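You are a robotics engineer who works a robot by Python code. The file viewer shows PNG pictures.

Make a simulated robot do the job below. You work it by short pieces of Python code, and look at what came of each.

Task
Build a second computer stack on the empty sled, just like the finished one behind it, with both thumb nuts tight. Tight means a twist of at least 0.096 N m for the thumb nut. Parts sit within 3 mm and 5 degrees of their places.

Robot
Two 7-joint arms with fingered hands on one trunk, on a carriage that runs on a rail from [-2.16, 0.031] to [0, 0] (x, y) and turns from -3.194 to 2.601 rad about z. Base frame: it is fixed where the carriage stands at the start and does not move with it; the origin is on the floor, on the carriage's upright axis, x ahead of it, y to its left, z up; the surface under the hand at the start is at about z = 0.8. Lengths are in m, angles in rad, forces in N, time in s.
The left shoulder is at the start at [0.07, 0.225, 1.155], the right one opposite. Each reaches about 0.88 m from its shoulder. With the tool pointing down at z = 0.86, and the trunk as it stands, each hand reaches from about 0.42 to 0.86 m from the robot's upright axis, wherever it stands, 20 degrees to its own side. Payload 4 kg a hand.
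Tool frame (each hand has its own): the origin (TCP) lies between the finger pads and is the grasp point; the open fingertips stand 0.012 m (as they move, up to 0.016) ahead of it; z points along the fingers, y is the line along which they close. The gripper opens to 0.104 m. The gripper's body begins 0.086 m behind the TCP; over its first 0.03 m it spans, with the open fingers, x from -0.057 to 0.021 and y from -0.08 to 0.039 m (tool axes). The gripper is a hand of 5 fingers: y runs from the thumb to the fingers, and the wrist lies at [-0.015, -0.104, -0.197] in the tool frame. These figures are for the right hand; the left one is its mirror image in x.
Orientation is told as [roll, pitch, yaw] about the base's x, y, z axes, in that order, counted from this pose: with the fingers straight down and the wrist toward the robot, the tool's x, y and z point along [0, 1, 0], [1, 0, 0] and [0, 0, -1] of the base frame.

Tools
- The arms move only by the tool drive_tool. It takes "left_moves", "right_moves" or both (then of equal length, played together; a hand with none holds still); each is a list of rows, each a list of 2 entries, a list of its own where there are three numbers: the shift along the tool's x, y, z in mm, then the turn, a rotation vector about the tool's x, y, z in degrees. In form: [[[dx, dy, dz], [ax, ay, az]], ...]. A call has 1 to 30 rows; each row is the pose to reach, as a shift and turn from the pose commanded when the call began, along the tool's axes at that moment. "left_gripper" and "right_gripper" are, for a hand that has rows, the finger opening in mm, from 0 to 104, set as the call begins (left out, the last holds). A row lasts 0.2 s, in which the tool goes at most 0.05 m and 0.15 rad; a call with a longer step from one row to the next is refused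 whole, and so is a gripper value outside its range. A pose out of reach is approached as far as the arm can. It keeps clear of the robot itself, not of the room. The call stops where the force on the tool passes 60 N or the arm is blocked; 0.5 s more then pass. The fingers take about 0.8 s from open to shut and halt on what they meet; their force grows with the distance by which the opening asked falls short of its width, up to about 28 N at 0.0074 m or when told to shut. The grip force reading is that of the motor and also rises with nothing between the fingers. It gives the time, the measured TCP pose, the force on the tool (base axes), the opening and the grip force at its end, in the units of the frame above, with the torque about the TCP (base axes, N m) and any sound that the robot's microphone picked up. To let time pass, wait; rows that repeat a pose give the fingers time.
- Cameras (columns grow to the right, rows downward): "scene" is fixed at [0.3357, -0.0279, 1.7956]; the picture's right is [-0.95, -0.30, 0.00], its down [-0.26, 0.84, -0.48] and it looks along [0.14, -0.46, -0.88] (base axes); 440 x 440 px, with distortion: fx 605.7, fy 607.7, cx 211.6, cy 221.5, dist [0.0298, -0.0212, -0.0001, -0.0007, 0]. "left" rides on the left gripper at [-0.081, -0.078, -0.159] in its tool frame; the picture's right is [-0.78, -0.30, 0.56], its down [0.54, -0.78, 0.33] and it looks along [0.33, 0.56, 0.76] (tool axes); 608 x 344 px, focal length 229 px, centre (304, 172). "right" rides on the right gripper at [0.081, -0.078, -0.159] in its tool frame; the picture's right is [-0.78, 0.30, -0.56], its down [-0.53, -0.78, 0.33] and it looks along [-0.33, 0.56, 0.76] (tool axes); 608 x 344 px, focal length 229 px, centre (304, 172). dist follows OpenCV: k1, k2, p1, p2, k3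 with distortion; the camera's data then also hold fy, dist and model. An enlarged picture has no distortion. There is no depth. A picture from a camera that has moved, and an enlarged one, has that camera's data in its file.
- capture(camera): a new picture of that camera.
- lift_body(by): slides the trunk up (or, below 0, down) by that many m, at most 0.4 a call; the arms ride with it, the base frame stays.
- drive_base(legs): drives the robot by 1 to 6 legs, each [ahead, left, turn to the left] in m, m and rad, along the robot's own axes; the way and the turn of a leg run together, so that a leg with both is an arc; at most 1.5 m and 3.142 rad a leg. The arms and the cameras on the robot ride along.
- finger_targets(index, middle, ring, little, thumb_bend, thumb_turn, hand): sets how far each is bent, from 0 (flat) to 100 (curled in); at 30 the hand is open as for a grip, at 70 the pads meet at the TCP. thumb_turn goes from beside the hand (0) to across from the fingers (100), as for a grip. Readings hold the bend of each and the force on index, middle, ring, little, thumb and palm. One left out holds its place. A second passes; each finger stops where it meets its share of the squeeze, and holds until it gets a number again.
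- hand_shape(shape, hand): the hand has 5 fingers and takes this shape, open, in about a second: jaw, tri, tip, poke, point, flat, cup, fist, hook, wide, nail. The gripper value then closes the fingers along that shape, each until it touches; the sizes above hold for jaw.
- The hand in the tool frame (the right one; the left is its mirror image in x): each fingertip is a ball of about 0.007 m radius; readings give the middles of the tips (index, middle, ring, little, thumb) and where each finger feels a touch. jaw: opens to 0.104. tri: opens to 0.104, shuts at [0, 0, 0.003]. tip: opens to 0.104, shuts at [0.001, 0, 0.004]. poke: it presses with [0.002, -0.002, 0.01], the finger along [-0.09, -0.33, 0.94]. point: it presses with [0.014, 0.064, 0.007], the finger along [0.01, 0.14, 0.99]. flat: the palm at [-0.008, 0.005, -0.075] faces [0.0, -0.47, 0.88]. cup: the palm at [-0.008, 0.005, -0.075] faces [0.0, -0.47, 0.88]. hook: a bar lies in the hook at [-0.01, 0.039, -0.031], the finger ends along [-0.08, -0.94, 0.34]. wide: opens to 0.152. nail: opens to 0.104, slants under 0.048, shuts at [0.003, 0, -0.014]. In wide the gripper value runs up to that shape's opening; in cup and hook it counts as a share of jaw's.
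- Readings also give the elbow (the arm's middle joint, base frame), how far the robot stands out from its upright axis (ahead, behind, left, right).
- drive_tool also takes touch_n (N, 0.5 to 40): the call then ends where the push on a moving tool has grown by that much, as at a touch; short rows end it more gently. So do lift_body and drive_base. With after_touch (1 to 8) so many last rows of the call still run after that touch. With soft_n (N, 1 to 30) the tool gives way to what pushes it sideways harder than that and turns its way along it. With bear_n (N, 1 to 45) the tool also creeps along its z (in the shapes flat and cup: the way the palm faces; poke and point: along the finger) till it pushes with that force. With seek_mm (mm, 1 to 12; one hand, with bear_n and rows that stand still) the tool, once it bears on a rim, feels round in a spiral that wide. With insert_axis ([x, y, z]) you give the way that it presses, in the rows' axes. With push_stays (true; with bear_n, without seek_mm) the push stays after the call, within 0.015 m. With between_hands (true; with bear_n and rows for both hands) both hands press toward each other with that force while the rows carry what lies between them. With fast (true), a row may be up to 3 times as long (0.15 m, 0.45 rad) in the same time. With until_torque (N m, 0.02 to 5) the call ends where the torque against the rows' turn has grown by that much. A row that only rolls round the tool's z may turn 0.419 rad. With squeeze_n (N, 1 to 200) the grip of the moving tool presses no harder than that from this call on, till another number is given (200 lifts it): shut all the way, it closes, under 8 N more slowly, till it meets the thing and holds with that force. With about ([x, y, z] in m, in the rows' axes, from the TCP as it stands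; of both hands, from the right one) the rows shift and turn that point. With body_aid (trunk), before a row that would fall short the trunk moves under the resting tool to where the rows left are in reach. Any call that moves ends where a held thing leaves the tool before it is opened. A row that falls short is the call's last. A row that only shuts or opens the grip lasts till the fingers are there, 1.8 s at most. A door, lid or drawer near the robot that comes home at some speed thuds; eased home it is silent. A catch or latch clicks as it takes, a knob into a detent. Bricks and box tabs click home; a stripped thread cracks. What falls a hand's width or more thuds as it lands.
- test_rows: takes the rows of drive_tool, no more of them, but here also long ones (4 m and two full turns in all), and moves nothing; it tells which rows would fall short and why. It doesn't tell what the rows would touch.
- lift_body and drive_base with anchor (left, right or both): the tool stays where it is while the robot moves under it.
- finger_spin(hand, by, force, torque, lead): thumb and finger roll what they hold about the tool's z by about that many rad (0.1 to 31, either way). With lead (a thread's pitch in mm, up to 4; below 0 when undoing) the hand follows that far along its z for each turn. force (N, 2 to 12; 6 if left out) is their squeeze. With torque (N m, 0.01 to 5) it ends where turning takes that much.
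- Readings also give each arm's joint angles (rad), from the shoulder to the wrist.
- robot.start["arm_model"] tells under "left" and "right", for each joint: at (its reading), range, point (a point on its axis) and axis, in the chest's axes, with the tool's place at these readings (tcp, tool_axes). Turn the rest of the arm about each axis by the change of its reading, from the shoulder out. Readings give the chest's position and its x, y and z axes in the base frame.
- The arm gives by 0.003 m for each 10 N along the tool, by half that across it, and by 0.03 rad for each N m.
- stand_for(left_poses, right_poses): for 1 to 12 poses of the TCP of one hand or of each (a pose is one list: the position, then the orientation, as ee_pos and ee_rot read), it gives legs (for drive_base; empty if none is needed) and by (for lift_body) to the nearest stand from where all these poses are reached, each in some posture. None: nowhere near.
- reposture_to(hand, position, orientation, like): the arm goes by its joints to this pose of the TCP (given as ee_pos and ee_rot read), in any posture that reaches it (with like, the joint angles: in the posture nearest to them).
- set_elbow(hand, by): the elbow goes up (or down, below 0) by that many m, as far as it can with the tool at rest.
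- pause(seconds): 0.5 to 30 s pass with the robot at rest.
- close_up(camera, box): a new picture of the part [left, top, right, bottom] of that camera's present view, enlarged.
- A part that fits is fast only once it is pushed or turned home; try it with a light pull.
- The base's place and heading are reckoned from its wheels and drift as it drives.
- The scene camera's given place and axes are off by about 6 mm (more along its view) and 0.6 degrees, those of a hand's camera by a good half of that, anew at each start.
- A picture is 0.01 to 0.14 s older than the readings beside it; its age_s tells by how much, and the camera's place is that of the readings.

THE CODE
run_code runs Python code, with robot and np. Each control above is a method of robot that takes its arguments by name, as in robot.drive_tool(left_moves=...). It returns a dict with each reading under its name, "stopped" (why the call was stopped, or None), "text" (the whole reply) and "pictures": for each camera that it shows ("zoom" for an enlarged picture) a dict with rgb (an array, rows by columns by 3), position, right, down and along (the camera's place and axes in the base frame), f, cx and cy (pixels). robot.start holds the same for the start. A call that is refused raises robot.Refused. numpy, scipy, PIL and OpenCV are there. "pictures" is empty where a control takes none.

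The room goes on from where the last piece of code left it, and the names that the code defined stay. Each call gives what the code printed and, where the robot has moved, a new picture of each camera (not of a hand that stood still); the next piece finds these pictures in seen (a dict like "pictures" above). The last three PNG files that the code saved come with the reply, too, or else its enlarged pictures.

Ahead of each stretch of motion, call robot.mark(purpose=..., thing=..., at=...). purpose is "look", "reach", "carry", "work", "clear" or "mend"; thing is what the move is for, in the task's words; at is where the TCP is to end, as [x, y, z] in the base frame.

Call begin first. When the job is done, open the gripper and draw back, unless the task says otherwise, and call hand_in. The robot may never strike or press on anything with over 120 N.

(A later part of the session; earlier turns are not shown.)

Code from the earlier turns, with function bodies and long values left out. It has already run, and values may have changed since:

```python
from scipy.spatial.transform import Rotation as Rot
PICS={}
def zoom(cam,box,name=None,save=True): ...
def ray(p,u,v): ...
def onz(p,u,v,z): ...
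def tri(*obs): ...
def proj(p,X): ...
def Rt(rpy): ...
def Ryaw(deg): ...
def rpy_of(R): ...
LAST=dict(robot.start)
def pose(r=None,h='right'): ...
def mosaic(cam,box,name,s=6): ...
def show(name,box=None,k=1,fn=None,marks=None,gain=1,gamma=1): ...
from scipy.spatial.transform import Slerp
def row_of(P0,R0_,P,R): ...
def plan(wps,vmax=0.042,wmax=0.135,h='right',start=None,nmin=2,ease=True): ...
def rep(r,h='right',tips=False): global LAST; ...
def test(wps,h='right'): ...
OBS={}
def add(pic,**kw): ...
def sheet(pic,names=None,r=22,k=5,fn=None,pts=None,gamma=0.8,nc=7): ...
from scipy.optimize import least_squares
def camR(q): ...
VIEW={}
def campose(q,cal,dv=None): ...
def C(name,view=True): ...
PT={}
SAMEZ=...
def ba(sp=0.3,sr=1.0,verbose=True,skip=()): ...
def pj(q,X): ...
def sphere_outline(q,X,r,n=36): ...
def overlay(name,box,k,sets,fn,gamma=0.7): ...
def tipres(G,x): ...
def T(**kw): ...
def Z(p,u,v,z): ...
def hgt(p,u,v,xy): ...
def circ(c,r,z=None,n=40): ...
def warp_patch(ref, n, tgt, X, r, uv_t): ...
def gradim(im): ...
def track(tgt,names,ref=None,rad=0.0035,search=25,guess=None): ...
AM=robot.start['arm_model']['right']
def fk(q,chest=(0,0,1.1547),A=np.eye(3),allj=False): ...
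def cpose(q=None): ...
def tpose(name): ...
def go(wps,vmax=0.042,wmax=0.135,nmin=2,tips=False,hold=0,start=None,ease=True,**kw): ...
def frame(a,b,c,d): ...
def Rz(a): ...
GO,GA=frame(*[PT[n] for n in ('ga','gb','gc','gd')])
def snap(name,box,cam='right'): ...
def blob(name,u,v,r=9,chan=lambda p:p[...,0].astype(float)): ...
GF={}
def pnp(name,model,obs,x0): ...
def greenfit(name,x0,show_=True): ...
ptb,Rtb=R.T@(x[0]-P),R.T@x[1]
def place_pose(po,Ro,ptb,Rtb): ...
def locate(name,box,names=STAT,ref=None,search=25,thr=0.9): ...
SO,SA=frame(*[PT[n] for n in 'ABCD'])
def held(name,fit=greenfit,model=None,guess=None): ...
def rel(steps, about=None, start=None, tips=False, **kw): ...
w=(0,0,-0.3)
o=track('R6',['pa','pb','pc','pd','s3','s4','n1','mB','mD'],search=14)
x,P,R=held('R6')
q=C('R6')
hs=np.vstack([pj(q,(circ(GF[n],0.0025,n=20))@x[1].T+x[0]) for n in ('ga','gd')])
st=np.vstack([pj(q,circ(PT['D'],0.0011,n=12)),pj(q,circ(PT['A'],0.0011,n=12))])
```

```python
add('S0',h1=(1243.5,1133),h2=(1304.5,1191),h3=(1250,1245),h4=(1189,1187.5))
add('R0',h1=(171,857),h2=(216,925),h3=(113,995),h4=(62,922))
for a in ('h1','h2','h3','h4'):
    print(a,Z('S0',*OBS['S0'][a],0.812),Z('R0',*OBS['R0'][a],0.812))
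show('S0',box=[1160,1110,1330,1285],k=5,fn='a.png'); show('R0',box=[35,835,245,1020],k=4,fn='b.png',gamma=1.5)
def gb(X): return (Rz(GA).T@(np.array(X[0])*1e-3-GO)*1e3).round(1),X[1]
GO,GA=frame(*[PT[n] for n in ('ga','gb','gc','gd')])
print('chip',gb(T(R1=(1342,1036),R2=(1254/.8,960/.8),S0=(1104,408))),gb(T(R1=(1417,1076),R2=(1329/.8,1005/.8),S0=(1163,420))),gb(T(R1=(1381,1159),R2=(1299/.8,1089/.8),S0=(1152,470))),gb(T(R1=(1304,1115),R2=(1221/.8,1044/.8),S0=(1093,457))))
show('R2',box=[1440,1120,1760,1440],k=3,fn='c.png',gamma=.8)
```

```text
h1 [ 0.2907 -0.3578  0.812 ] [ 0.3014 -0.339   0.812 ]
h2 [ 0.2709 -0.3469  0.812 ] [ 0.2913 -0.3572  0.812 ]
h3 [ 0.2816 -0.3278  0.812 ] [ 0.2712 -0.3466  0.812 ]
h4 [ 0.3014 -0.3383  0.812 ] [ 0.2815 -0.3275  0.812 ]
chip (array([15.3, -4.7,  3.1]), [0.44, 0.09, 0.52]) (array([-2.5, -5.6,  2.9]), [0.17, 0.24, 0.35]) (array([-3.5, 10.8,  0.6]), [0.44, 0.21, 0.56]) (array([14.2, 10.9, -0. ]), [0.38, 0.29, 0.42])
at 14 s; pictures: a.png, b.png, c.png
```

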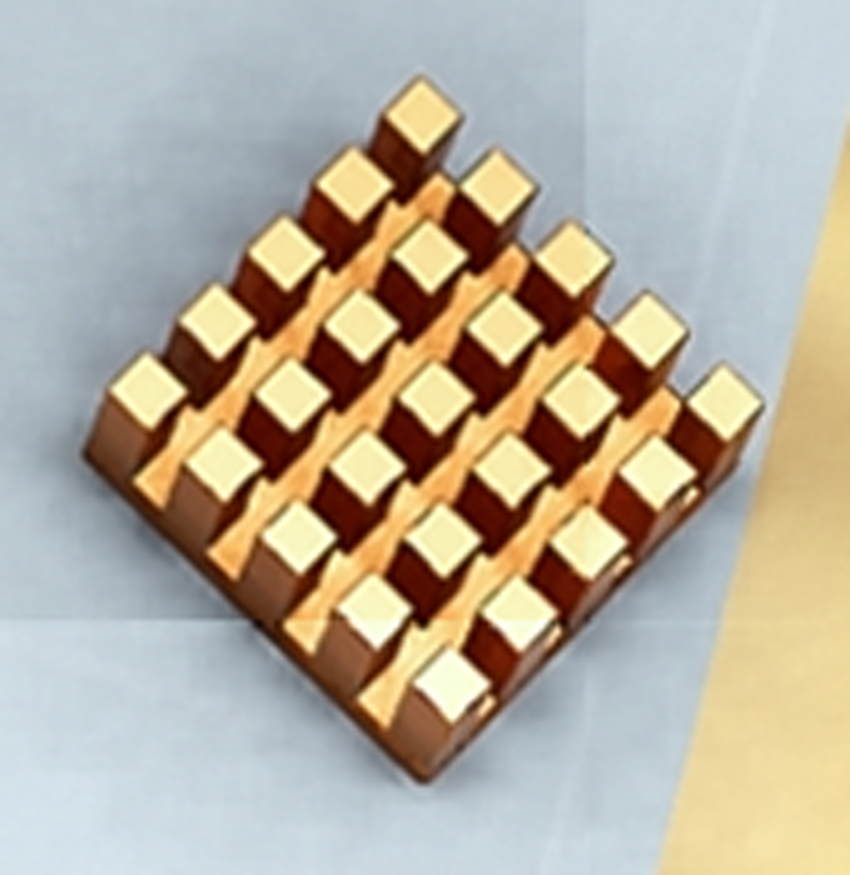

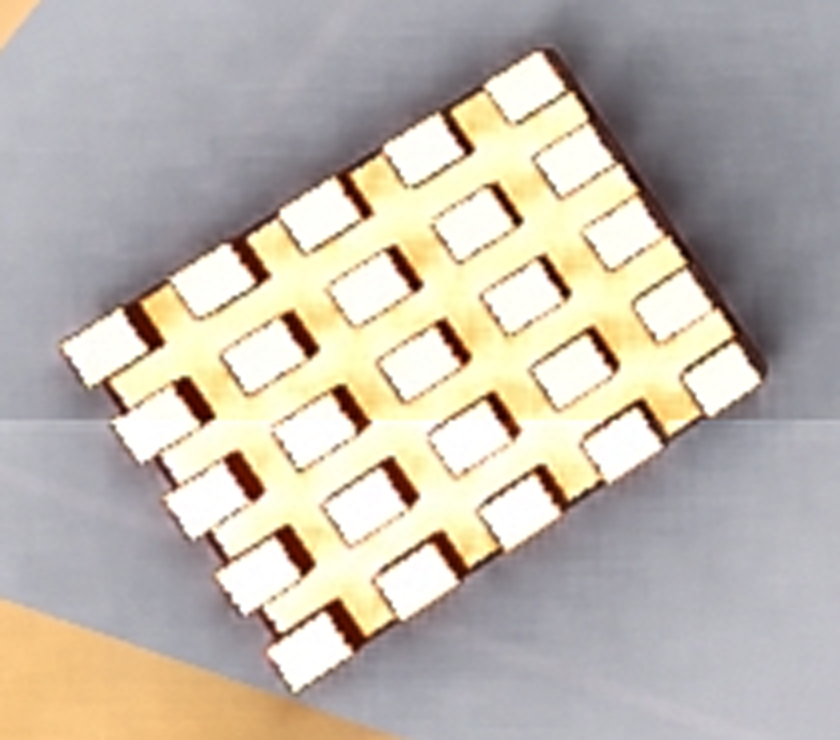

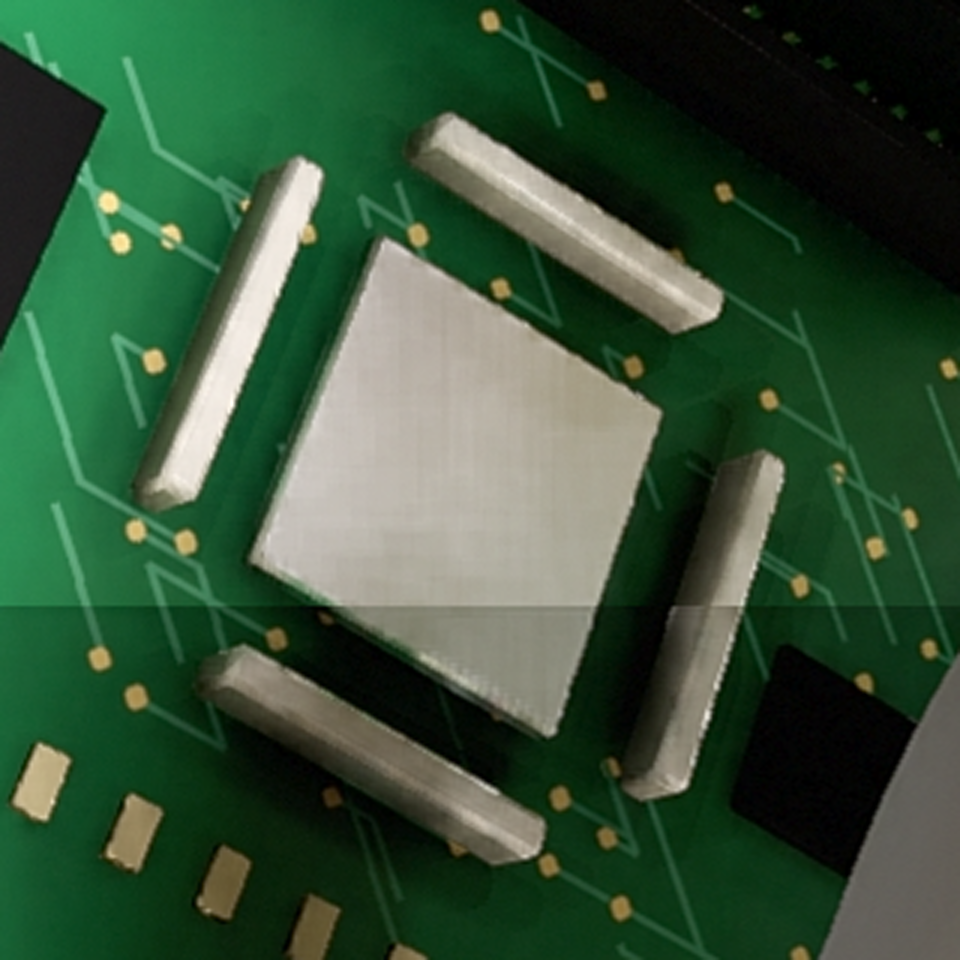

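```python
o=dict(OBS['R0']); add('R0',h4=o['h1'],h1=o['h2'],h2=o['h3'],h3=o['h4'])
SAMEZ.append(['h1','h2','h3','h4'])
def test(wps,h='right'):
    P0,R0_=cpose()
    r=robot.test_rows(**{h+'_moves':[row_of(P0,R0_,p,R) for p,R in wps]})
    print(r['text'].split('\n')[0])
up=((0.453,-0.44,0.885),Ryaw(-78))
for yaw in (-28.8,61.2):
    test([up,((0.36,-0.39,0.885),Ryaw((yaw-78)/2)),((0.286,-0.343,0.86),Ryaw(yaw)),((0.286,-0.343,0.81),Ryaw(yaw)),((0.286,-0.343,0.86),Ryaw(yaw)),((0.46,-0.44,0.87),Ryaw(12.3)),((0.46,-0.44,0.83),Ryaw(12.3))])
LIM=np.array(AM['range'])
def ik(P,R,q0,chest=(0,0,1.1547),w=1e-3):
    def f(q):
        p,r=fk(q,chest); return np.r_[(p-P)*10,Rot.from_matrix(R.T@r).as_rotvec(),(q-q0)*w]
    s=least_squares(f,np.clip(q0,LIM[:,0]+.011,LIM[:,1]-.011),bounds=(LIM[:,0]+.01,LIM[:,1]-.01))
    return s.x,np.linalg.norm(s.fun[:6])
q0=np.array(LAST['right_joint angles'])
for nm,p in dict(hs=(0.286,-0.343,0.81),n1=(0.346,-0.372,0.81),n2=(0.266,-0.479,0.81),s4=(0.47,-0.333,0.815),s1=(0.621,-0.6,0.815),st=(0.455,-0.445,0.84),pu=(0.617,-0.44,0.81)).items():
    print(nm,[ (y,int(ik(np.array(p),Ryaw(y),q0)[1]<0.003)) for y in range(-180,181,30)])
```

```text
right hand would fall short: row 3, 4, 5, 6 (row 3: joint 4 at its end (1 is at the shoulder); short by 0.091 m and 0.419 rad; another posture of the arm reaches the last pose; with body_aid the robot looks for a place from which the rows are in reach)
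every row is in reach
hs [(-180, 0), (-150, 0), (-120, 0), (-90, 1), (-60, 0), (-30, 0), (0, 0), (30, 1), (60, 1), (90, 1), (120, 0), (150, 0), (180, 0)]
n1 [(-180, 0), (-150, 0), (-120, 0), (-90, 1), (-60, 1), (-30, 1), (0, 1), (30, 1), (60, 1), (90, 1), (120, 0), (150, 0), (180, 0)]
n2 [(-180, 0), (-150, 0), (-120, 1), (-90, 1), (-60, 1), (-30, 1), (0, 1), (30, 1), (60, 1), (90, 1), (120, 0), (150, 0), (180, 0)]
s4 [(-180, 0), (-150, 0), (-120, 1), (-90, 1), (-60, 1), (-30, 1), (0, 1), (30, 1), (60, 1), (90, 1), (120, 0), (150, 0), (180, 0)]
s1 [(-180, 0), (-150, 0), (-120, 0), (-90, 1), (-60, 1), (-30, 1), (0, 1), (30, 1), (60, 0), (90, 0), (120, 0), (150, 0), (180, 0)]
st [(-180, 0), (-150, 0), (-120, 1), (-90, 1), (-60, 1), (-30, 1), (0, 1), (30, 1), (60, 1), (90, 1), (120, 0), (150, 0), (180, 0)]
pu [(-180, 0), (-150, 0), (-120, 1), (-90, 1), (-60, 1), (-30, 1), (0, 1), (30, 1), (60, 1), (90, 0), (120, 0), (150, 0), (180, 0)]
at 14 s; pictures: scene
```

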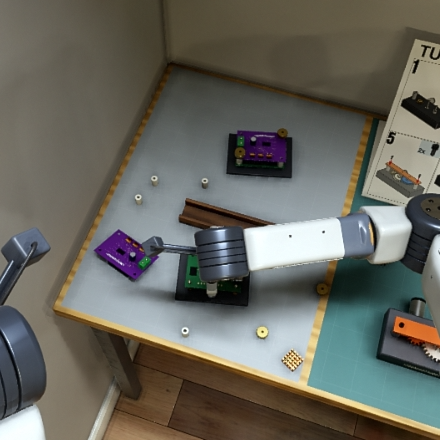

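```python
robot.mark(purpose='clear',thing='green computer board',at=[0.453,-0.442,0.89])
P,R=cpose()
R1_=Ryaw(-79.8)
sl=Slerp([0,1],Rot.from_matrix([R,R1_]))
rows=[row_of(P,R,P+np.array(d)*1e-3,sl(s).as_matrix()) for d,s in [((0,0,1),0),((0,0,3),0),((0,0,4),0.1),((0.4,-2,12),0.4),((0.8,-3.5,32),0.8),((1,-4,58),1)]]
r=rep(robot.drive_tool(right_moves=rows,right_gripper=84),tips=True)
print(r['text'][:200])
snap('R7',[40,0,440,344]); show('R7',k=.6,gamma=.7)
snap('S7',[176,236,256,310],'scene'); show('S7',k=2,gamma=.7)
```

```text
t 15.4 stop: None | P [ 0.4524 -0.4402  0.8827] rpy [  0.29   0.06 -79.64] F [-0.2, -0.3, -0.6] T [-0.01, -0.01, 0.02] gap 0.0845 grip 0.1 ff [0.0, 0.1, 0.0, 0.0, 0.0, 0.0]
[[  9.1  49.    3.9]
 [ -8.9  49.    4.2]
 [-25.5  -7.  -56.2]
 [-36.7  -7.8 -62.2]
 [ -0.5 -50.2   3. ]] [37.0, 38.0, 95.0, 96.0, 37.0, 98.0]
time_s: 15.4
left_ee_pos: [0.6162, -0.0983, 1.2065]
left_ee_rot: [0.0, -0.001, 0.0]
left_contact_force: [-0.1, -0.7, 0.5]
left_torque: [0.01, 0.01, 0.01]
left_finger_gap: 0.1035
left_grip_force: 0.1
l
at 15 s; pictures: scene, right, R7.png, S7.png
```

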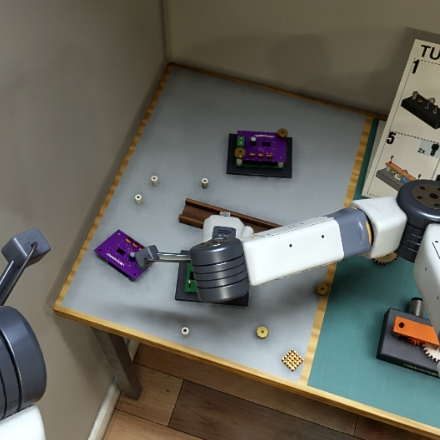

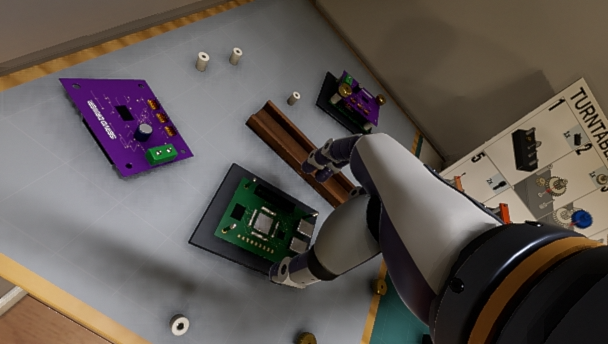

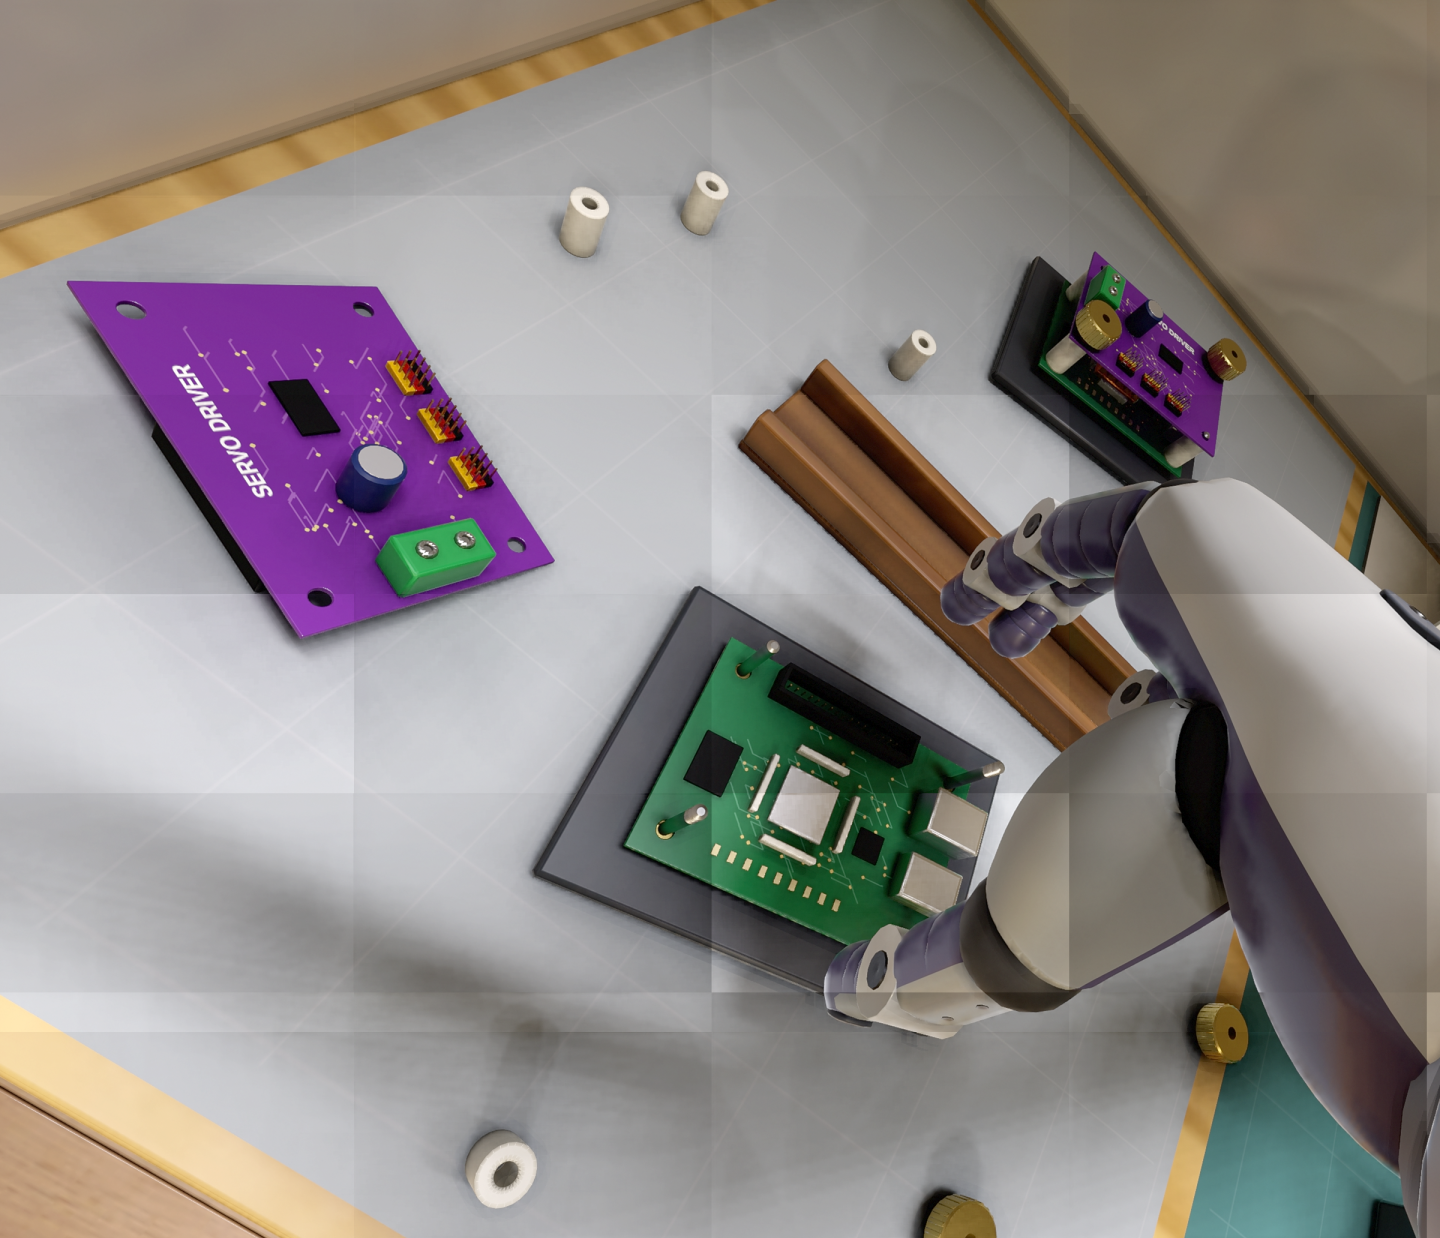

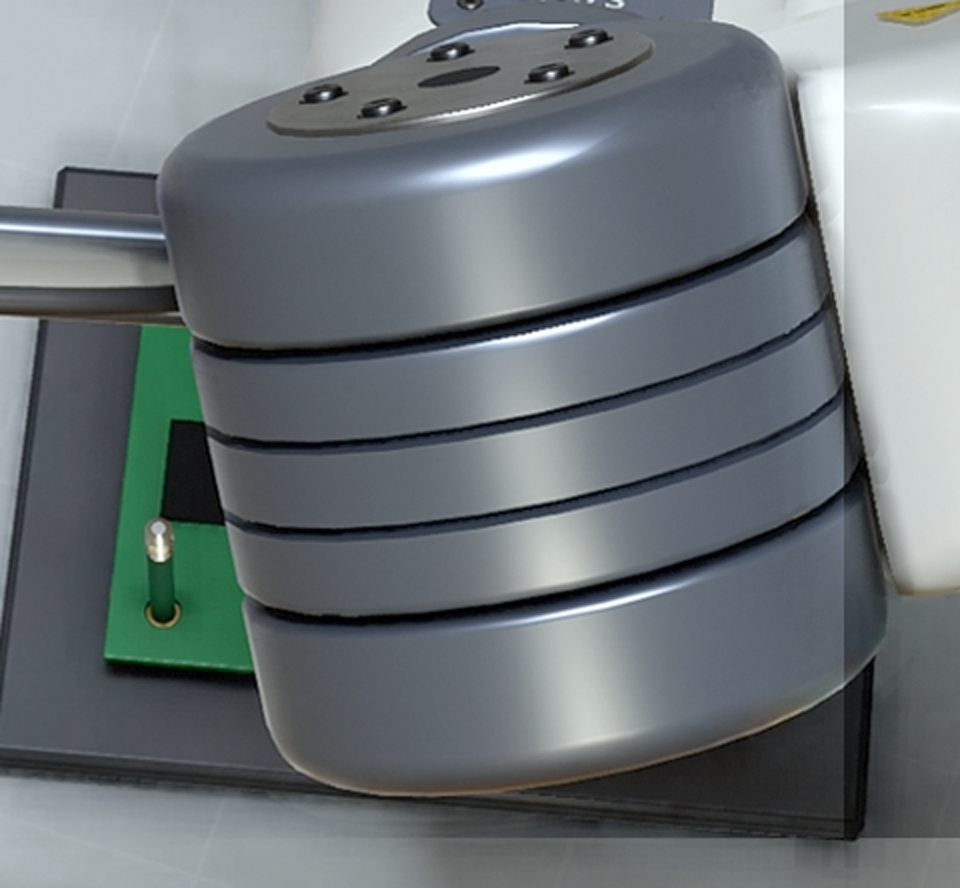

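```python
o=track('R7',['A','B','D','pa','pb','pc','pd','s1','s2','s3','s4','n2','mB','mD'],search=16)
sheet('R7',pts=o,r=30,k=3,nc=7)
add('R7',**{k:o[k] for k in o if k in ('pa','pb','pd','s1','s2','s3','s4','n2','mB','mD')})
ba(sp=0.6,sr=1.2,verbose=False); print(VIEW['R7'])
SO,SA=frame(*[PT[n] for n in 'ABCD'])
x=(np.r_[SO[:2],PT['A'][2]-0.023],Rz(SA))
ob=greenfit('R7',x);print(len(ob)); x=pnp('R7',GF,ob,x)
print('board',x[0],Rot.from_matrix(Rz(SA).T@x[1]).as_euler('xyz',degrees=True),SO)
for n in 'ABD': print(n,pj(C('R7'),PT[n]),o.get(n))
GX=x
```

```text
A 0.86 S0 [1288.8 1075.8] d [ 4.2 -0.1]
B 0.52 R2 [1649.8 1286.2] d [-14.9   8.6]
D 0.66 S0 [1165.9 1347.7] d [ 3.2 -4.4]
pa 0.99 R6 [605.3 515.2] d [3.1 1.6]
pb 0.98 R3 [861.3 906.9] d [4.5 0.6]
pc 0.99 R3 [534.3 993.8] d [5.2 1.1]
pd 0.97 R4 [218.  516.1] d [4.3 1.7]
s1 0.98 R0 [1187.   310.3] d [2.4 2.1]
s2 0.99 R3 [982.1 338.3] d [2.4 1.1]
s3 1.00 R3 [1539.1  570.8] d [2.4 0.5]
s4 0.99 R4 [ 842.6 1956.8] d [7.3 1.4]
n2 0.95 R1 [2052.6 1721.4] d [ 4.  -0.7]
mB 0.97 R2 [2057.   589.4] d [ 0.6 -0.3]
mD 0.99 R1 [1843.3  530.1] d [1.2 0.2]
cost 42.7 scene [-2.33 -1.56  2.15  1.65  8.01 -5.45] right [-1.39 -1.27 -7.98 -2.89  1.54 -2.87] sd [0.46 0.56 0.96 1.74 1.16 2.26]
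[ 0.382   0.4222 -0.3589 -0.9959 -0.6808 -0.9455]
14
pnp rms 0.18 {}
board [ 0.4542 -0.4441  0.8157] [-0.4965 -0.3038 -0.0997] [ 0.4545 -0.4445  0.8422]
A [[1288.862  1076.2697]] [1288.7683 1075.8037]
B [[1668.6206 1277.2756]] [1649.7937 1286.1775]
D [[1168.0428 1352.4137]] [1165.8516 1347.7169]
at 15 s; pictures: sheet_R7.png
```

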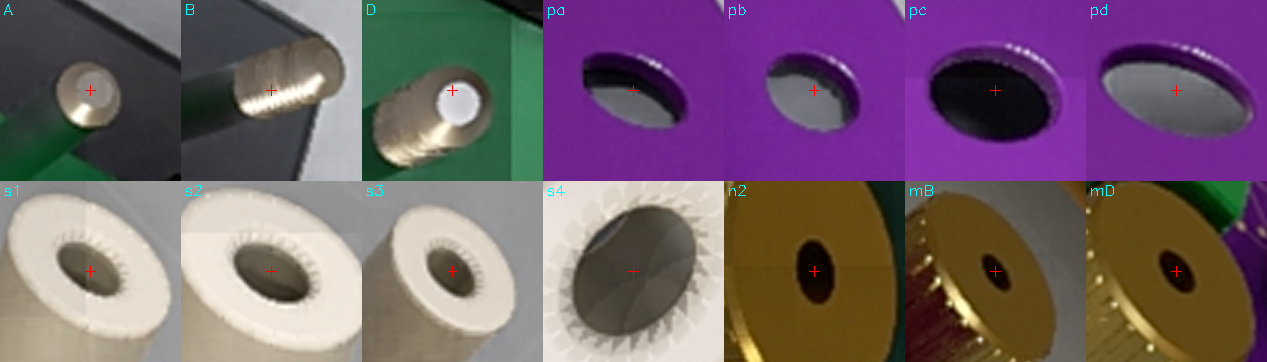

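```python
add('R7',A=o['A']+[0.8,0],D=o['D']+[2,3.8])
H0=np.mean([Z('S0',*OBS['S0'][a],0.8115) for a in ('h1','h2','h3','h4')],0);print(H0)
robot.mark(purpose='reach',thing='heat sink',at=[float(H0[0]),float(H0[1]),0.8125])
r=go([((0.365,-0.395,0.885),Ryaw(-5)),((H0[0],H0[1],0.845),Ryaw(61.2))],grip=42,tips=True)
print(r['right_elbow'],r['right_joint angles'])
snap('R8',[60,0,440,344]); show('R8',k=.7,gamma=.8)
```

```text
[ 0.2861 -0.343   0.8115]
19 rows t 19.8 stop: None | P [ 0.2867 -0.3436  0.8443] rpy [-0.23  0.06 61.19] F [-0.3, 0.4, 0.5] T [-0.02, 0.01, -0.02] gap 0.0405 grip 0.0 ff [0.0, 0.0, 0.0, 0.0, 0.0, 0.0]
[[  9.5  27.8   4.2]
 [ -9.   27.6   4.3]
 [-24.5  -7.1 -54.7]
 [-36.7  -7.8 -62.2]
 [  0.5 -29.5   4. ]] [54.0, 54.0, 95.0, 96.0, 55.0, 100.0]
   cam-TCP [ 286.8 -344.9  845.2] [-0.34 -0.14 61.3 ]
[0.1128, -0.5195, 1.3168] [-0.161, 2.133, -0.764, 2.313, 0.152, 0.26, 0.899]
at 20 s; pictures: scene, right, R8.png
```

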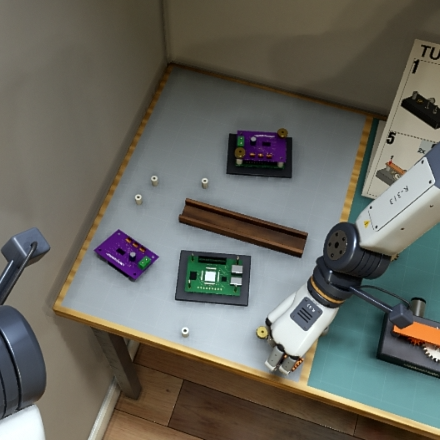

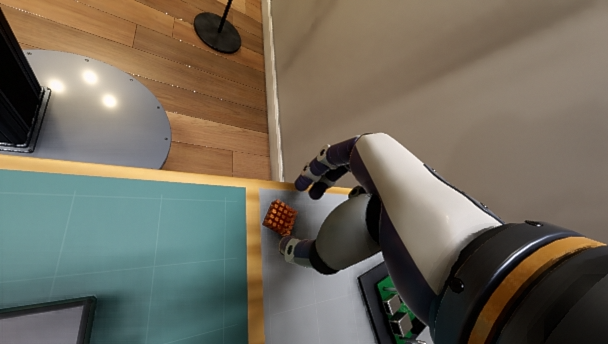

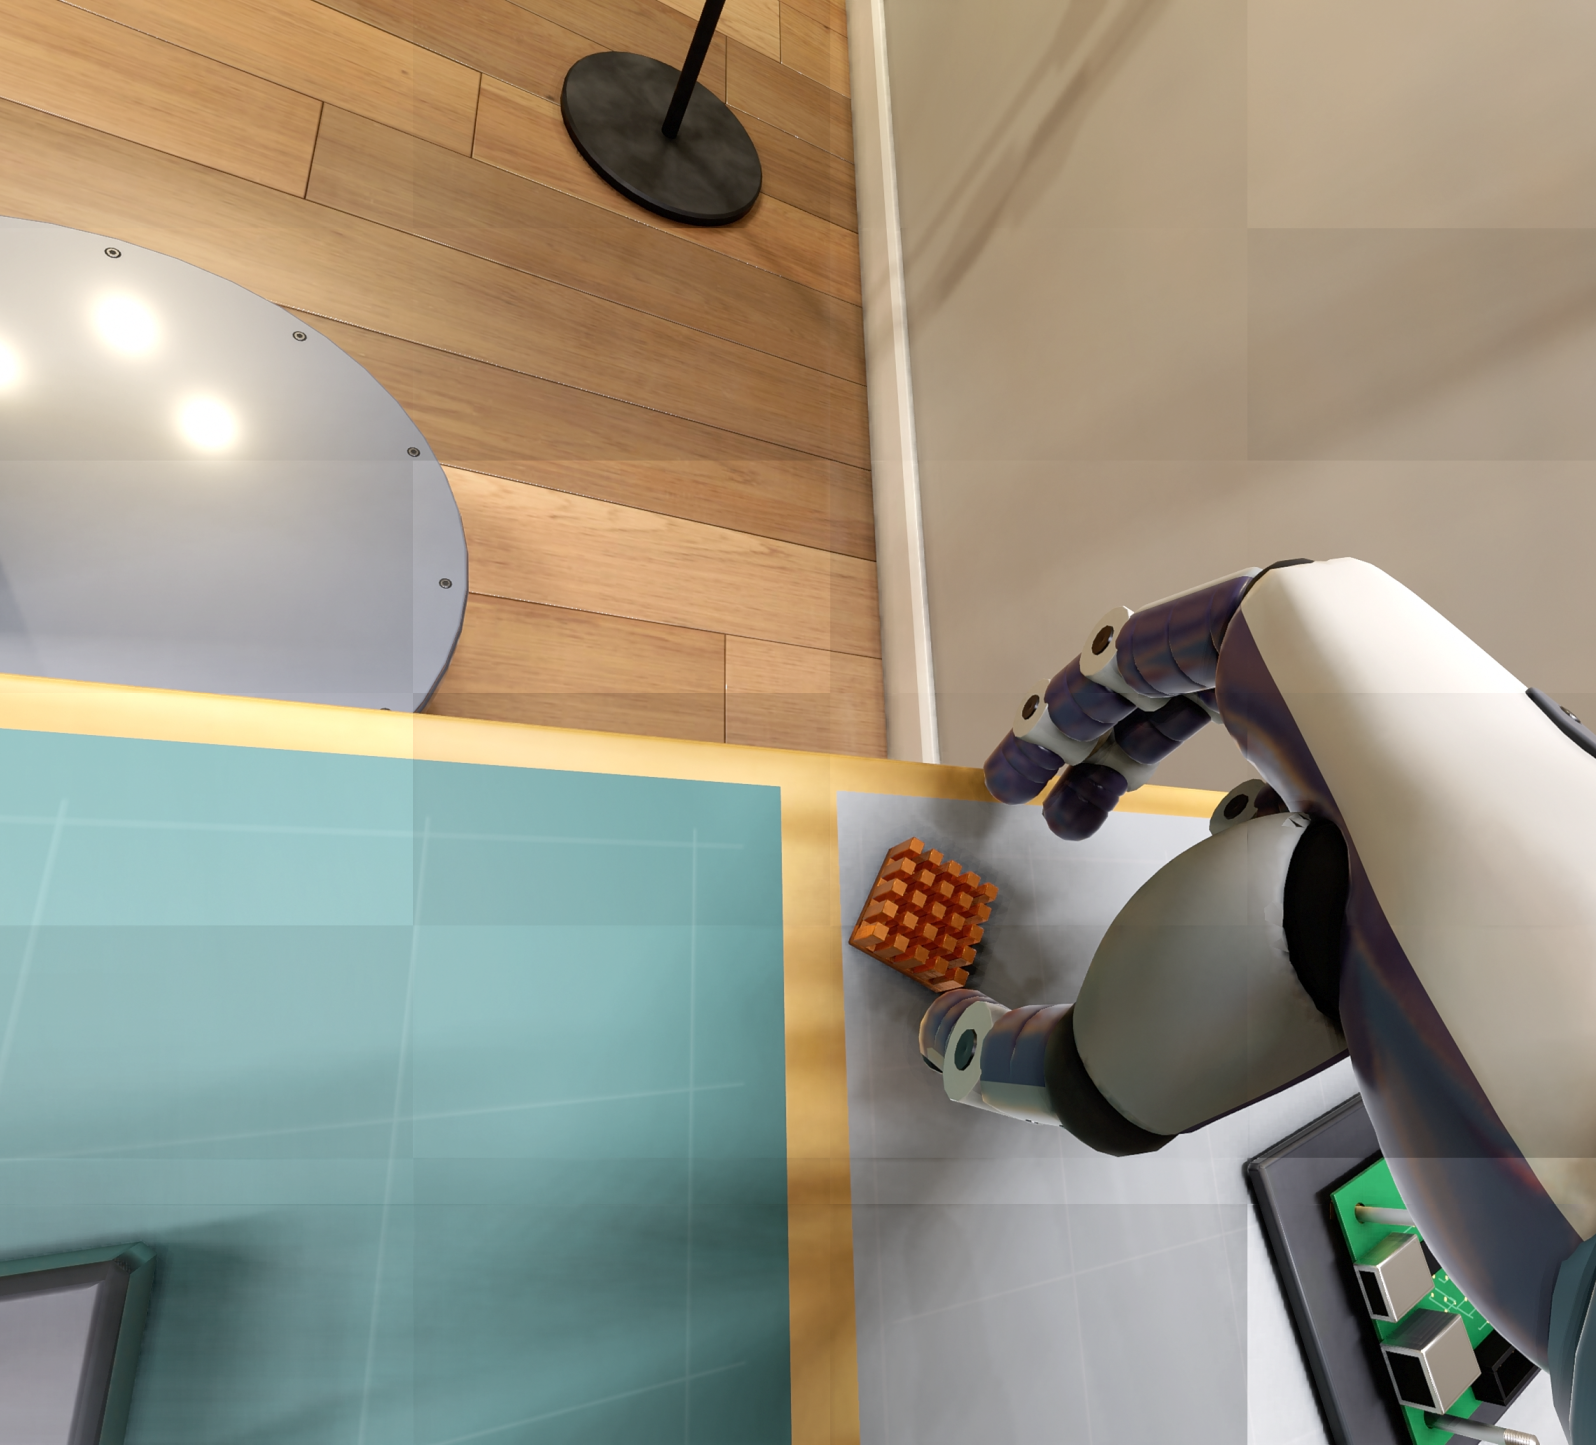

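```python
snap('S8',[170,120,310,315],'scene')
ba(sp=0.6,sr=1.2,verbose=False)
print([PT[n].round(4) for n in ('h1','h2','h3','h4')])
q=C('R8')
overlay('R8',[1190,1175,1450,1435],4,[pj(q,np.array([PT[n] for n in ('h1','h2','h3','h4')]))],'o0.png',gamma=.6)
show('S8',box=[30,740,520,1150],k=2,gamma=.7)
```

```text
cost 43.2 scene [-2.39 -1.63  2.22  1.61  8.07 -5.37] right [-1.39 -1.22 -7.96 -2.73  1.61 -2.7 ] sd [0.46 0.56 0.96 1.73 1.15 2.24]
[array([ 0.2911, -0.3574,  0.8129]), array([ 0.2711, -0.3467,  0.8128]), array([ 0.2815, -0.3276,  0.8129]), array([ 0.3014, -0.3387,  0.8128])]
at 20 s; pictures: o0.png, S8.png
```

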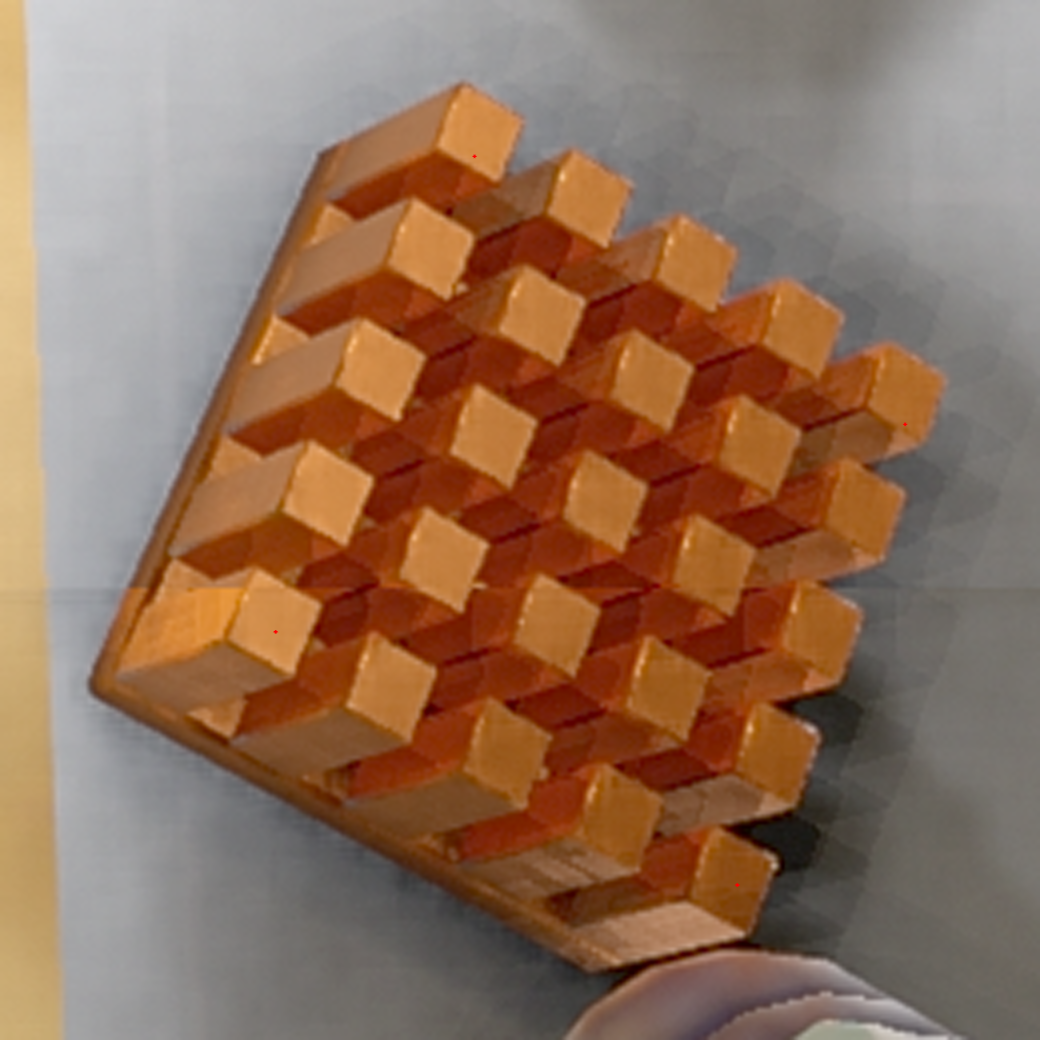

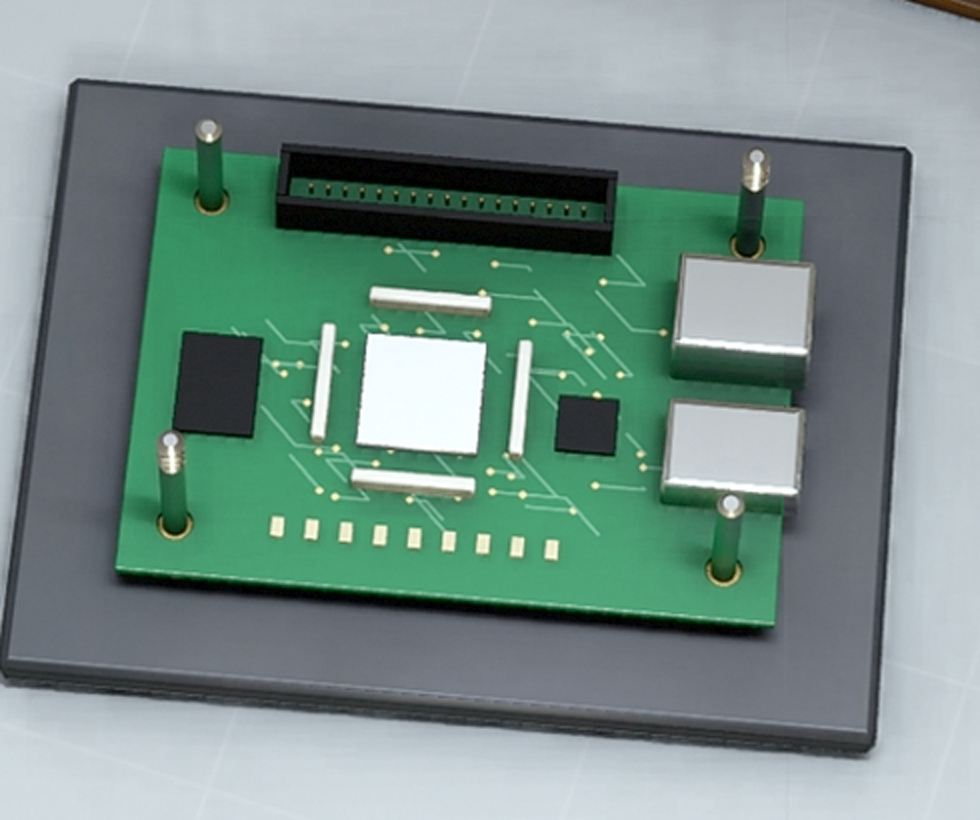

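```python
def uncrop(U,V,box,k): return np.array([(U+.5)/k-.5+box[0],(V+.5)/k-.5+box[1]])
b=[1190,1175]
add('R8',h3=uncrop(479,132,b,4),h4=uncrop(906,391,b,4),h1=uncrop(735,884,b,4),h2=uncrop(275,625,b,4))
add('S0',h1=uncrop(421,113,[1160,1110],5),h2=uncrop(725,400,[1160,1110],5),h3=uncrop(450,682,[1160,1110],5),h4=uncrop(148,389,[1160,1110],5))
add('R0',h4=uncrop(525,85,[35,835],4),h1=uncrop(723,378,[35,835],4),h2=uncrop(310,652,[35,835],4),h3=uncrop(103,347,[35,835],4))
ba(sp=0.6,sr=1.2,verbose=False);print(VIEW['R8'])
hp=np.array([PT[n] for n in ('h1','h2','h3','h4')]);H0=hp.mean(0)
d=(hp[3]-hp[0])+(hp[2]-hp[1]);d2=(hp[1]-hp[0])+(hp[2]-hp[3])
HA=(np.arctan2(d[1],d[0])+np.arctan2(d2[1],d2[0])-np.pi/2)/2;print(H0,np.degrees(HA),np.linalg.norm(d)/2,np.linalg.norm(d2)/2,PT['s1'][2]-0.019)
def boxpts(c,R,hx,hy,z,n=12):
    t=np.linspace(-1,1,n);e=np.ones(n)
    p=np.vstack([np.c_[t*hx,e*hy],np.c_[t*hx,-e*hy],np.c_[e*hx,t*hy],np.c_[-e*hx,t*hy]])
    return np.c_[p,np.full(len(p),z)]@R.T+c
q=C('R8')
overlay('R8',[1190,1175,1450,1435],3,[pj(q,boxpts(H0,Rz(HA),.0128,.0128,0)),pj(q,boxpts(H0,Rz(HA),.013,.013,-0.012))],'o0.png',gamma=.6)
GO,GA=frame(*[PT[n] for n in ('ga','gb','gc','gd')])
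c=GO+Rz(GA)@[0.006,0.002,0]
q=C('R2')
overlay('R2',[1440,1120,1760,1440],3,[pj(q,boxpts(c,Rz(GA),.009,.009,0.0015)),pj(q,boxpts(c,Rz(GA),.0138,.0138,0.0)),pj(q,boxpts(c,Rz(GA),.0148,.0148,0.004,n=21))],'o1.png')
q=C('R1')
overlay('R1',[1250,980,1480,1220],4,[pj(q,boxpts(c,Rz(GA),.009,.009,0.0015)),pj(q,boxpts(c,Rz(GA),.0138,.0138,0.0)),pj(q,boxpts(c,Rz(GA),.0148,.0148,0.004,n=21))],'o2.png')
```

```text
cost 33.2 scene [-1.89 -2.6   1.44  0.71  7.72 -5.59] right [-1.4  -1.23 -7.9  -3.03  1.76 -2.95] sd [0.45 0.52 0.83 1.69 1.14 2.14]
[ 0.1136 -0.1307 -0.2071 -0.0638 -0.0195 -0.3547]
[ 0.2859 -0.3424  0.8138] 61.48945806788927 0.022477952233507518 0.02244206807742175 0.8005215719001355
at 20 s; pictures: o0.png, o1.png, o2.png
```

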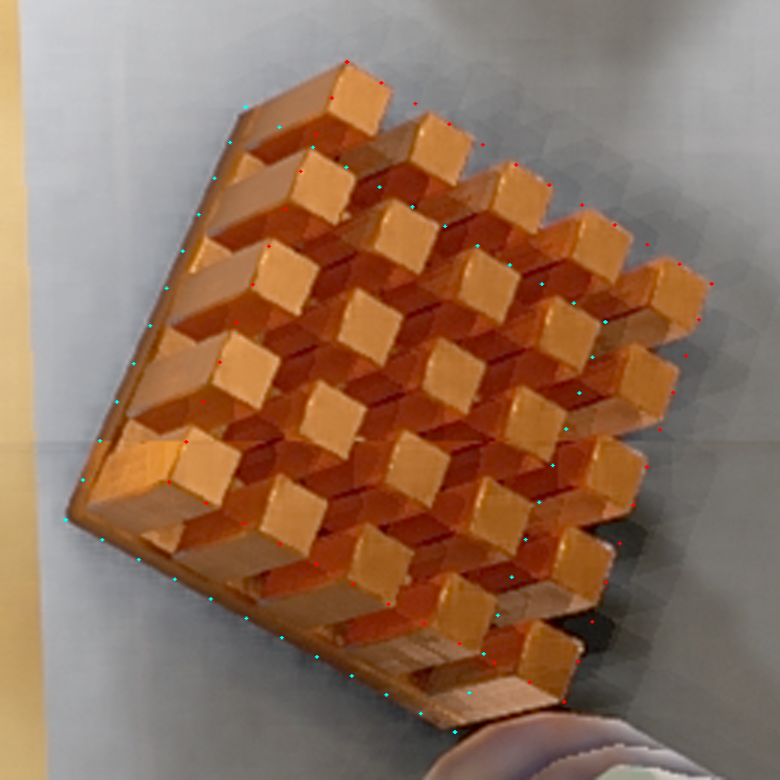

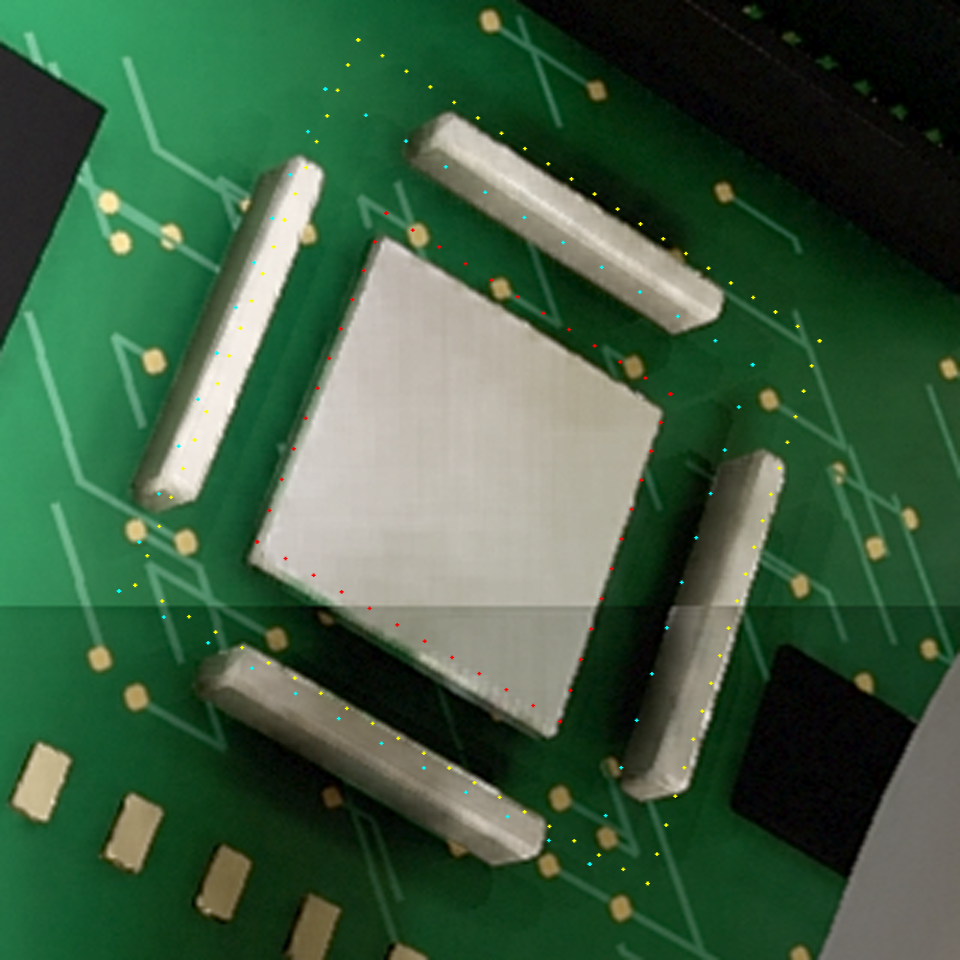

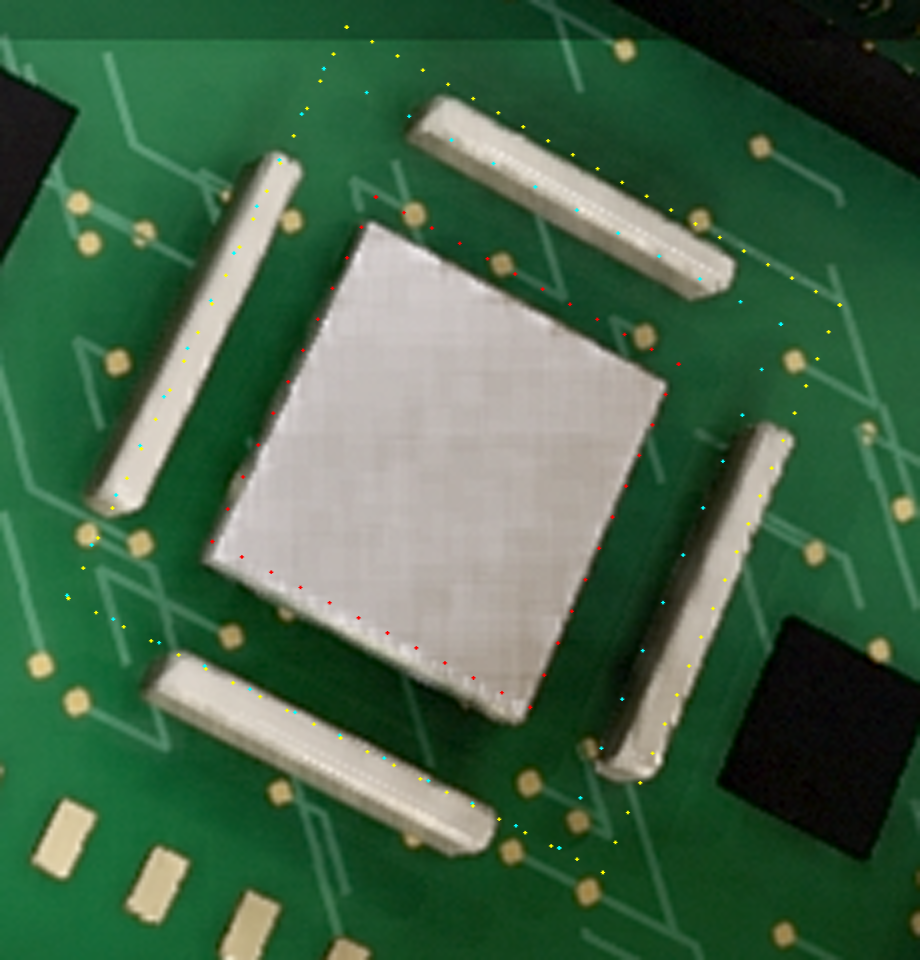

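```python
Rg=Ryaw(np.degrees(HA))
r=go([((H0[0],H0[1],0.8135),Rg)],start=tpose('R8'),vmax=0.014,hold=1)
Z3=[[0,0,0],[0,0,0]]
r=rep(robot.drive_tool(right_moves=[Z3]*3,right_gripper=0,squeeze_n=8),tips=True)
P,R=cpose();print(P,np.degrees(rpy_of(R)))
snap('R9',[255,165,355,280]); show('R9',k=1.5,gamma=.7)
```

```text
5 rows t 21.0 stop: None | P [ 0.2855 -0.342   0.8122] rpy [ 0.23  0.4  61.13] F [0.4, 0.1, -0.4] T [-0.02, 0.0, -0.04] gap 0.0405 grip 0.1 ff [0.1, 0.0, 0.0, 0.1, 0.0, 0.0]
   cam-TCP [ 284.4 -342.8  812.5] [ 0.1   0.33 61.  ]
t 23.0 stop: None | P [ 0.2856 -0.342   0.8122] rpy [ 0.23  0.4  61.13] F [0.0, 0.5, -0.4] T [0.01, 0.0, -0.03] gap 0.0213 grip 8.3 ff [4.5, 3.6, 0.0, 0.1, 8.1, 0.0]
[[  7.5  17.5   3.9]
 [ -8.6  17.8   4.1]
 [-25.   -7.1 -62.7]
 [-35.5  -6.5 -68. ]
 [  0.3 -18.2   3.1]] [61.0, 61.0, 100.0, 100.0, 62.0, 100.0]
right_touch [[0.0082, 0.0132, 0.0043], [-0.0091, 0.0129, 0.0037], None, None, [-0.0005, -0.0134, 0.0031]]
[ 0.2845 -0.3428  0.8125] [ 0.085   0.3186 60.9981]
at 23 s; pictures: scene, right, R9.png
```

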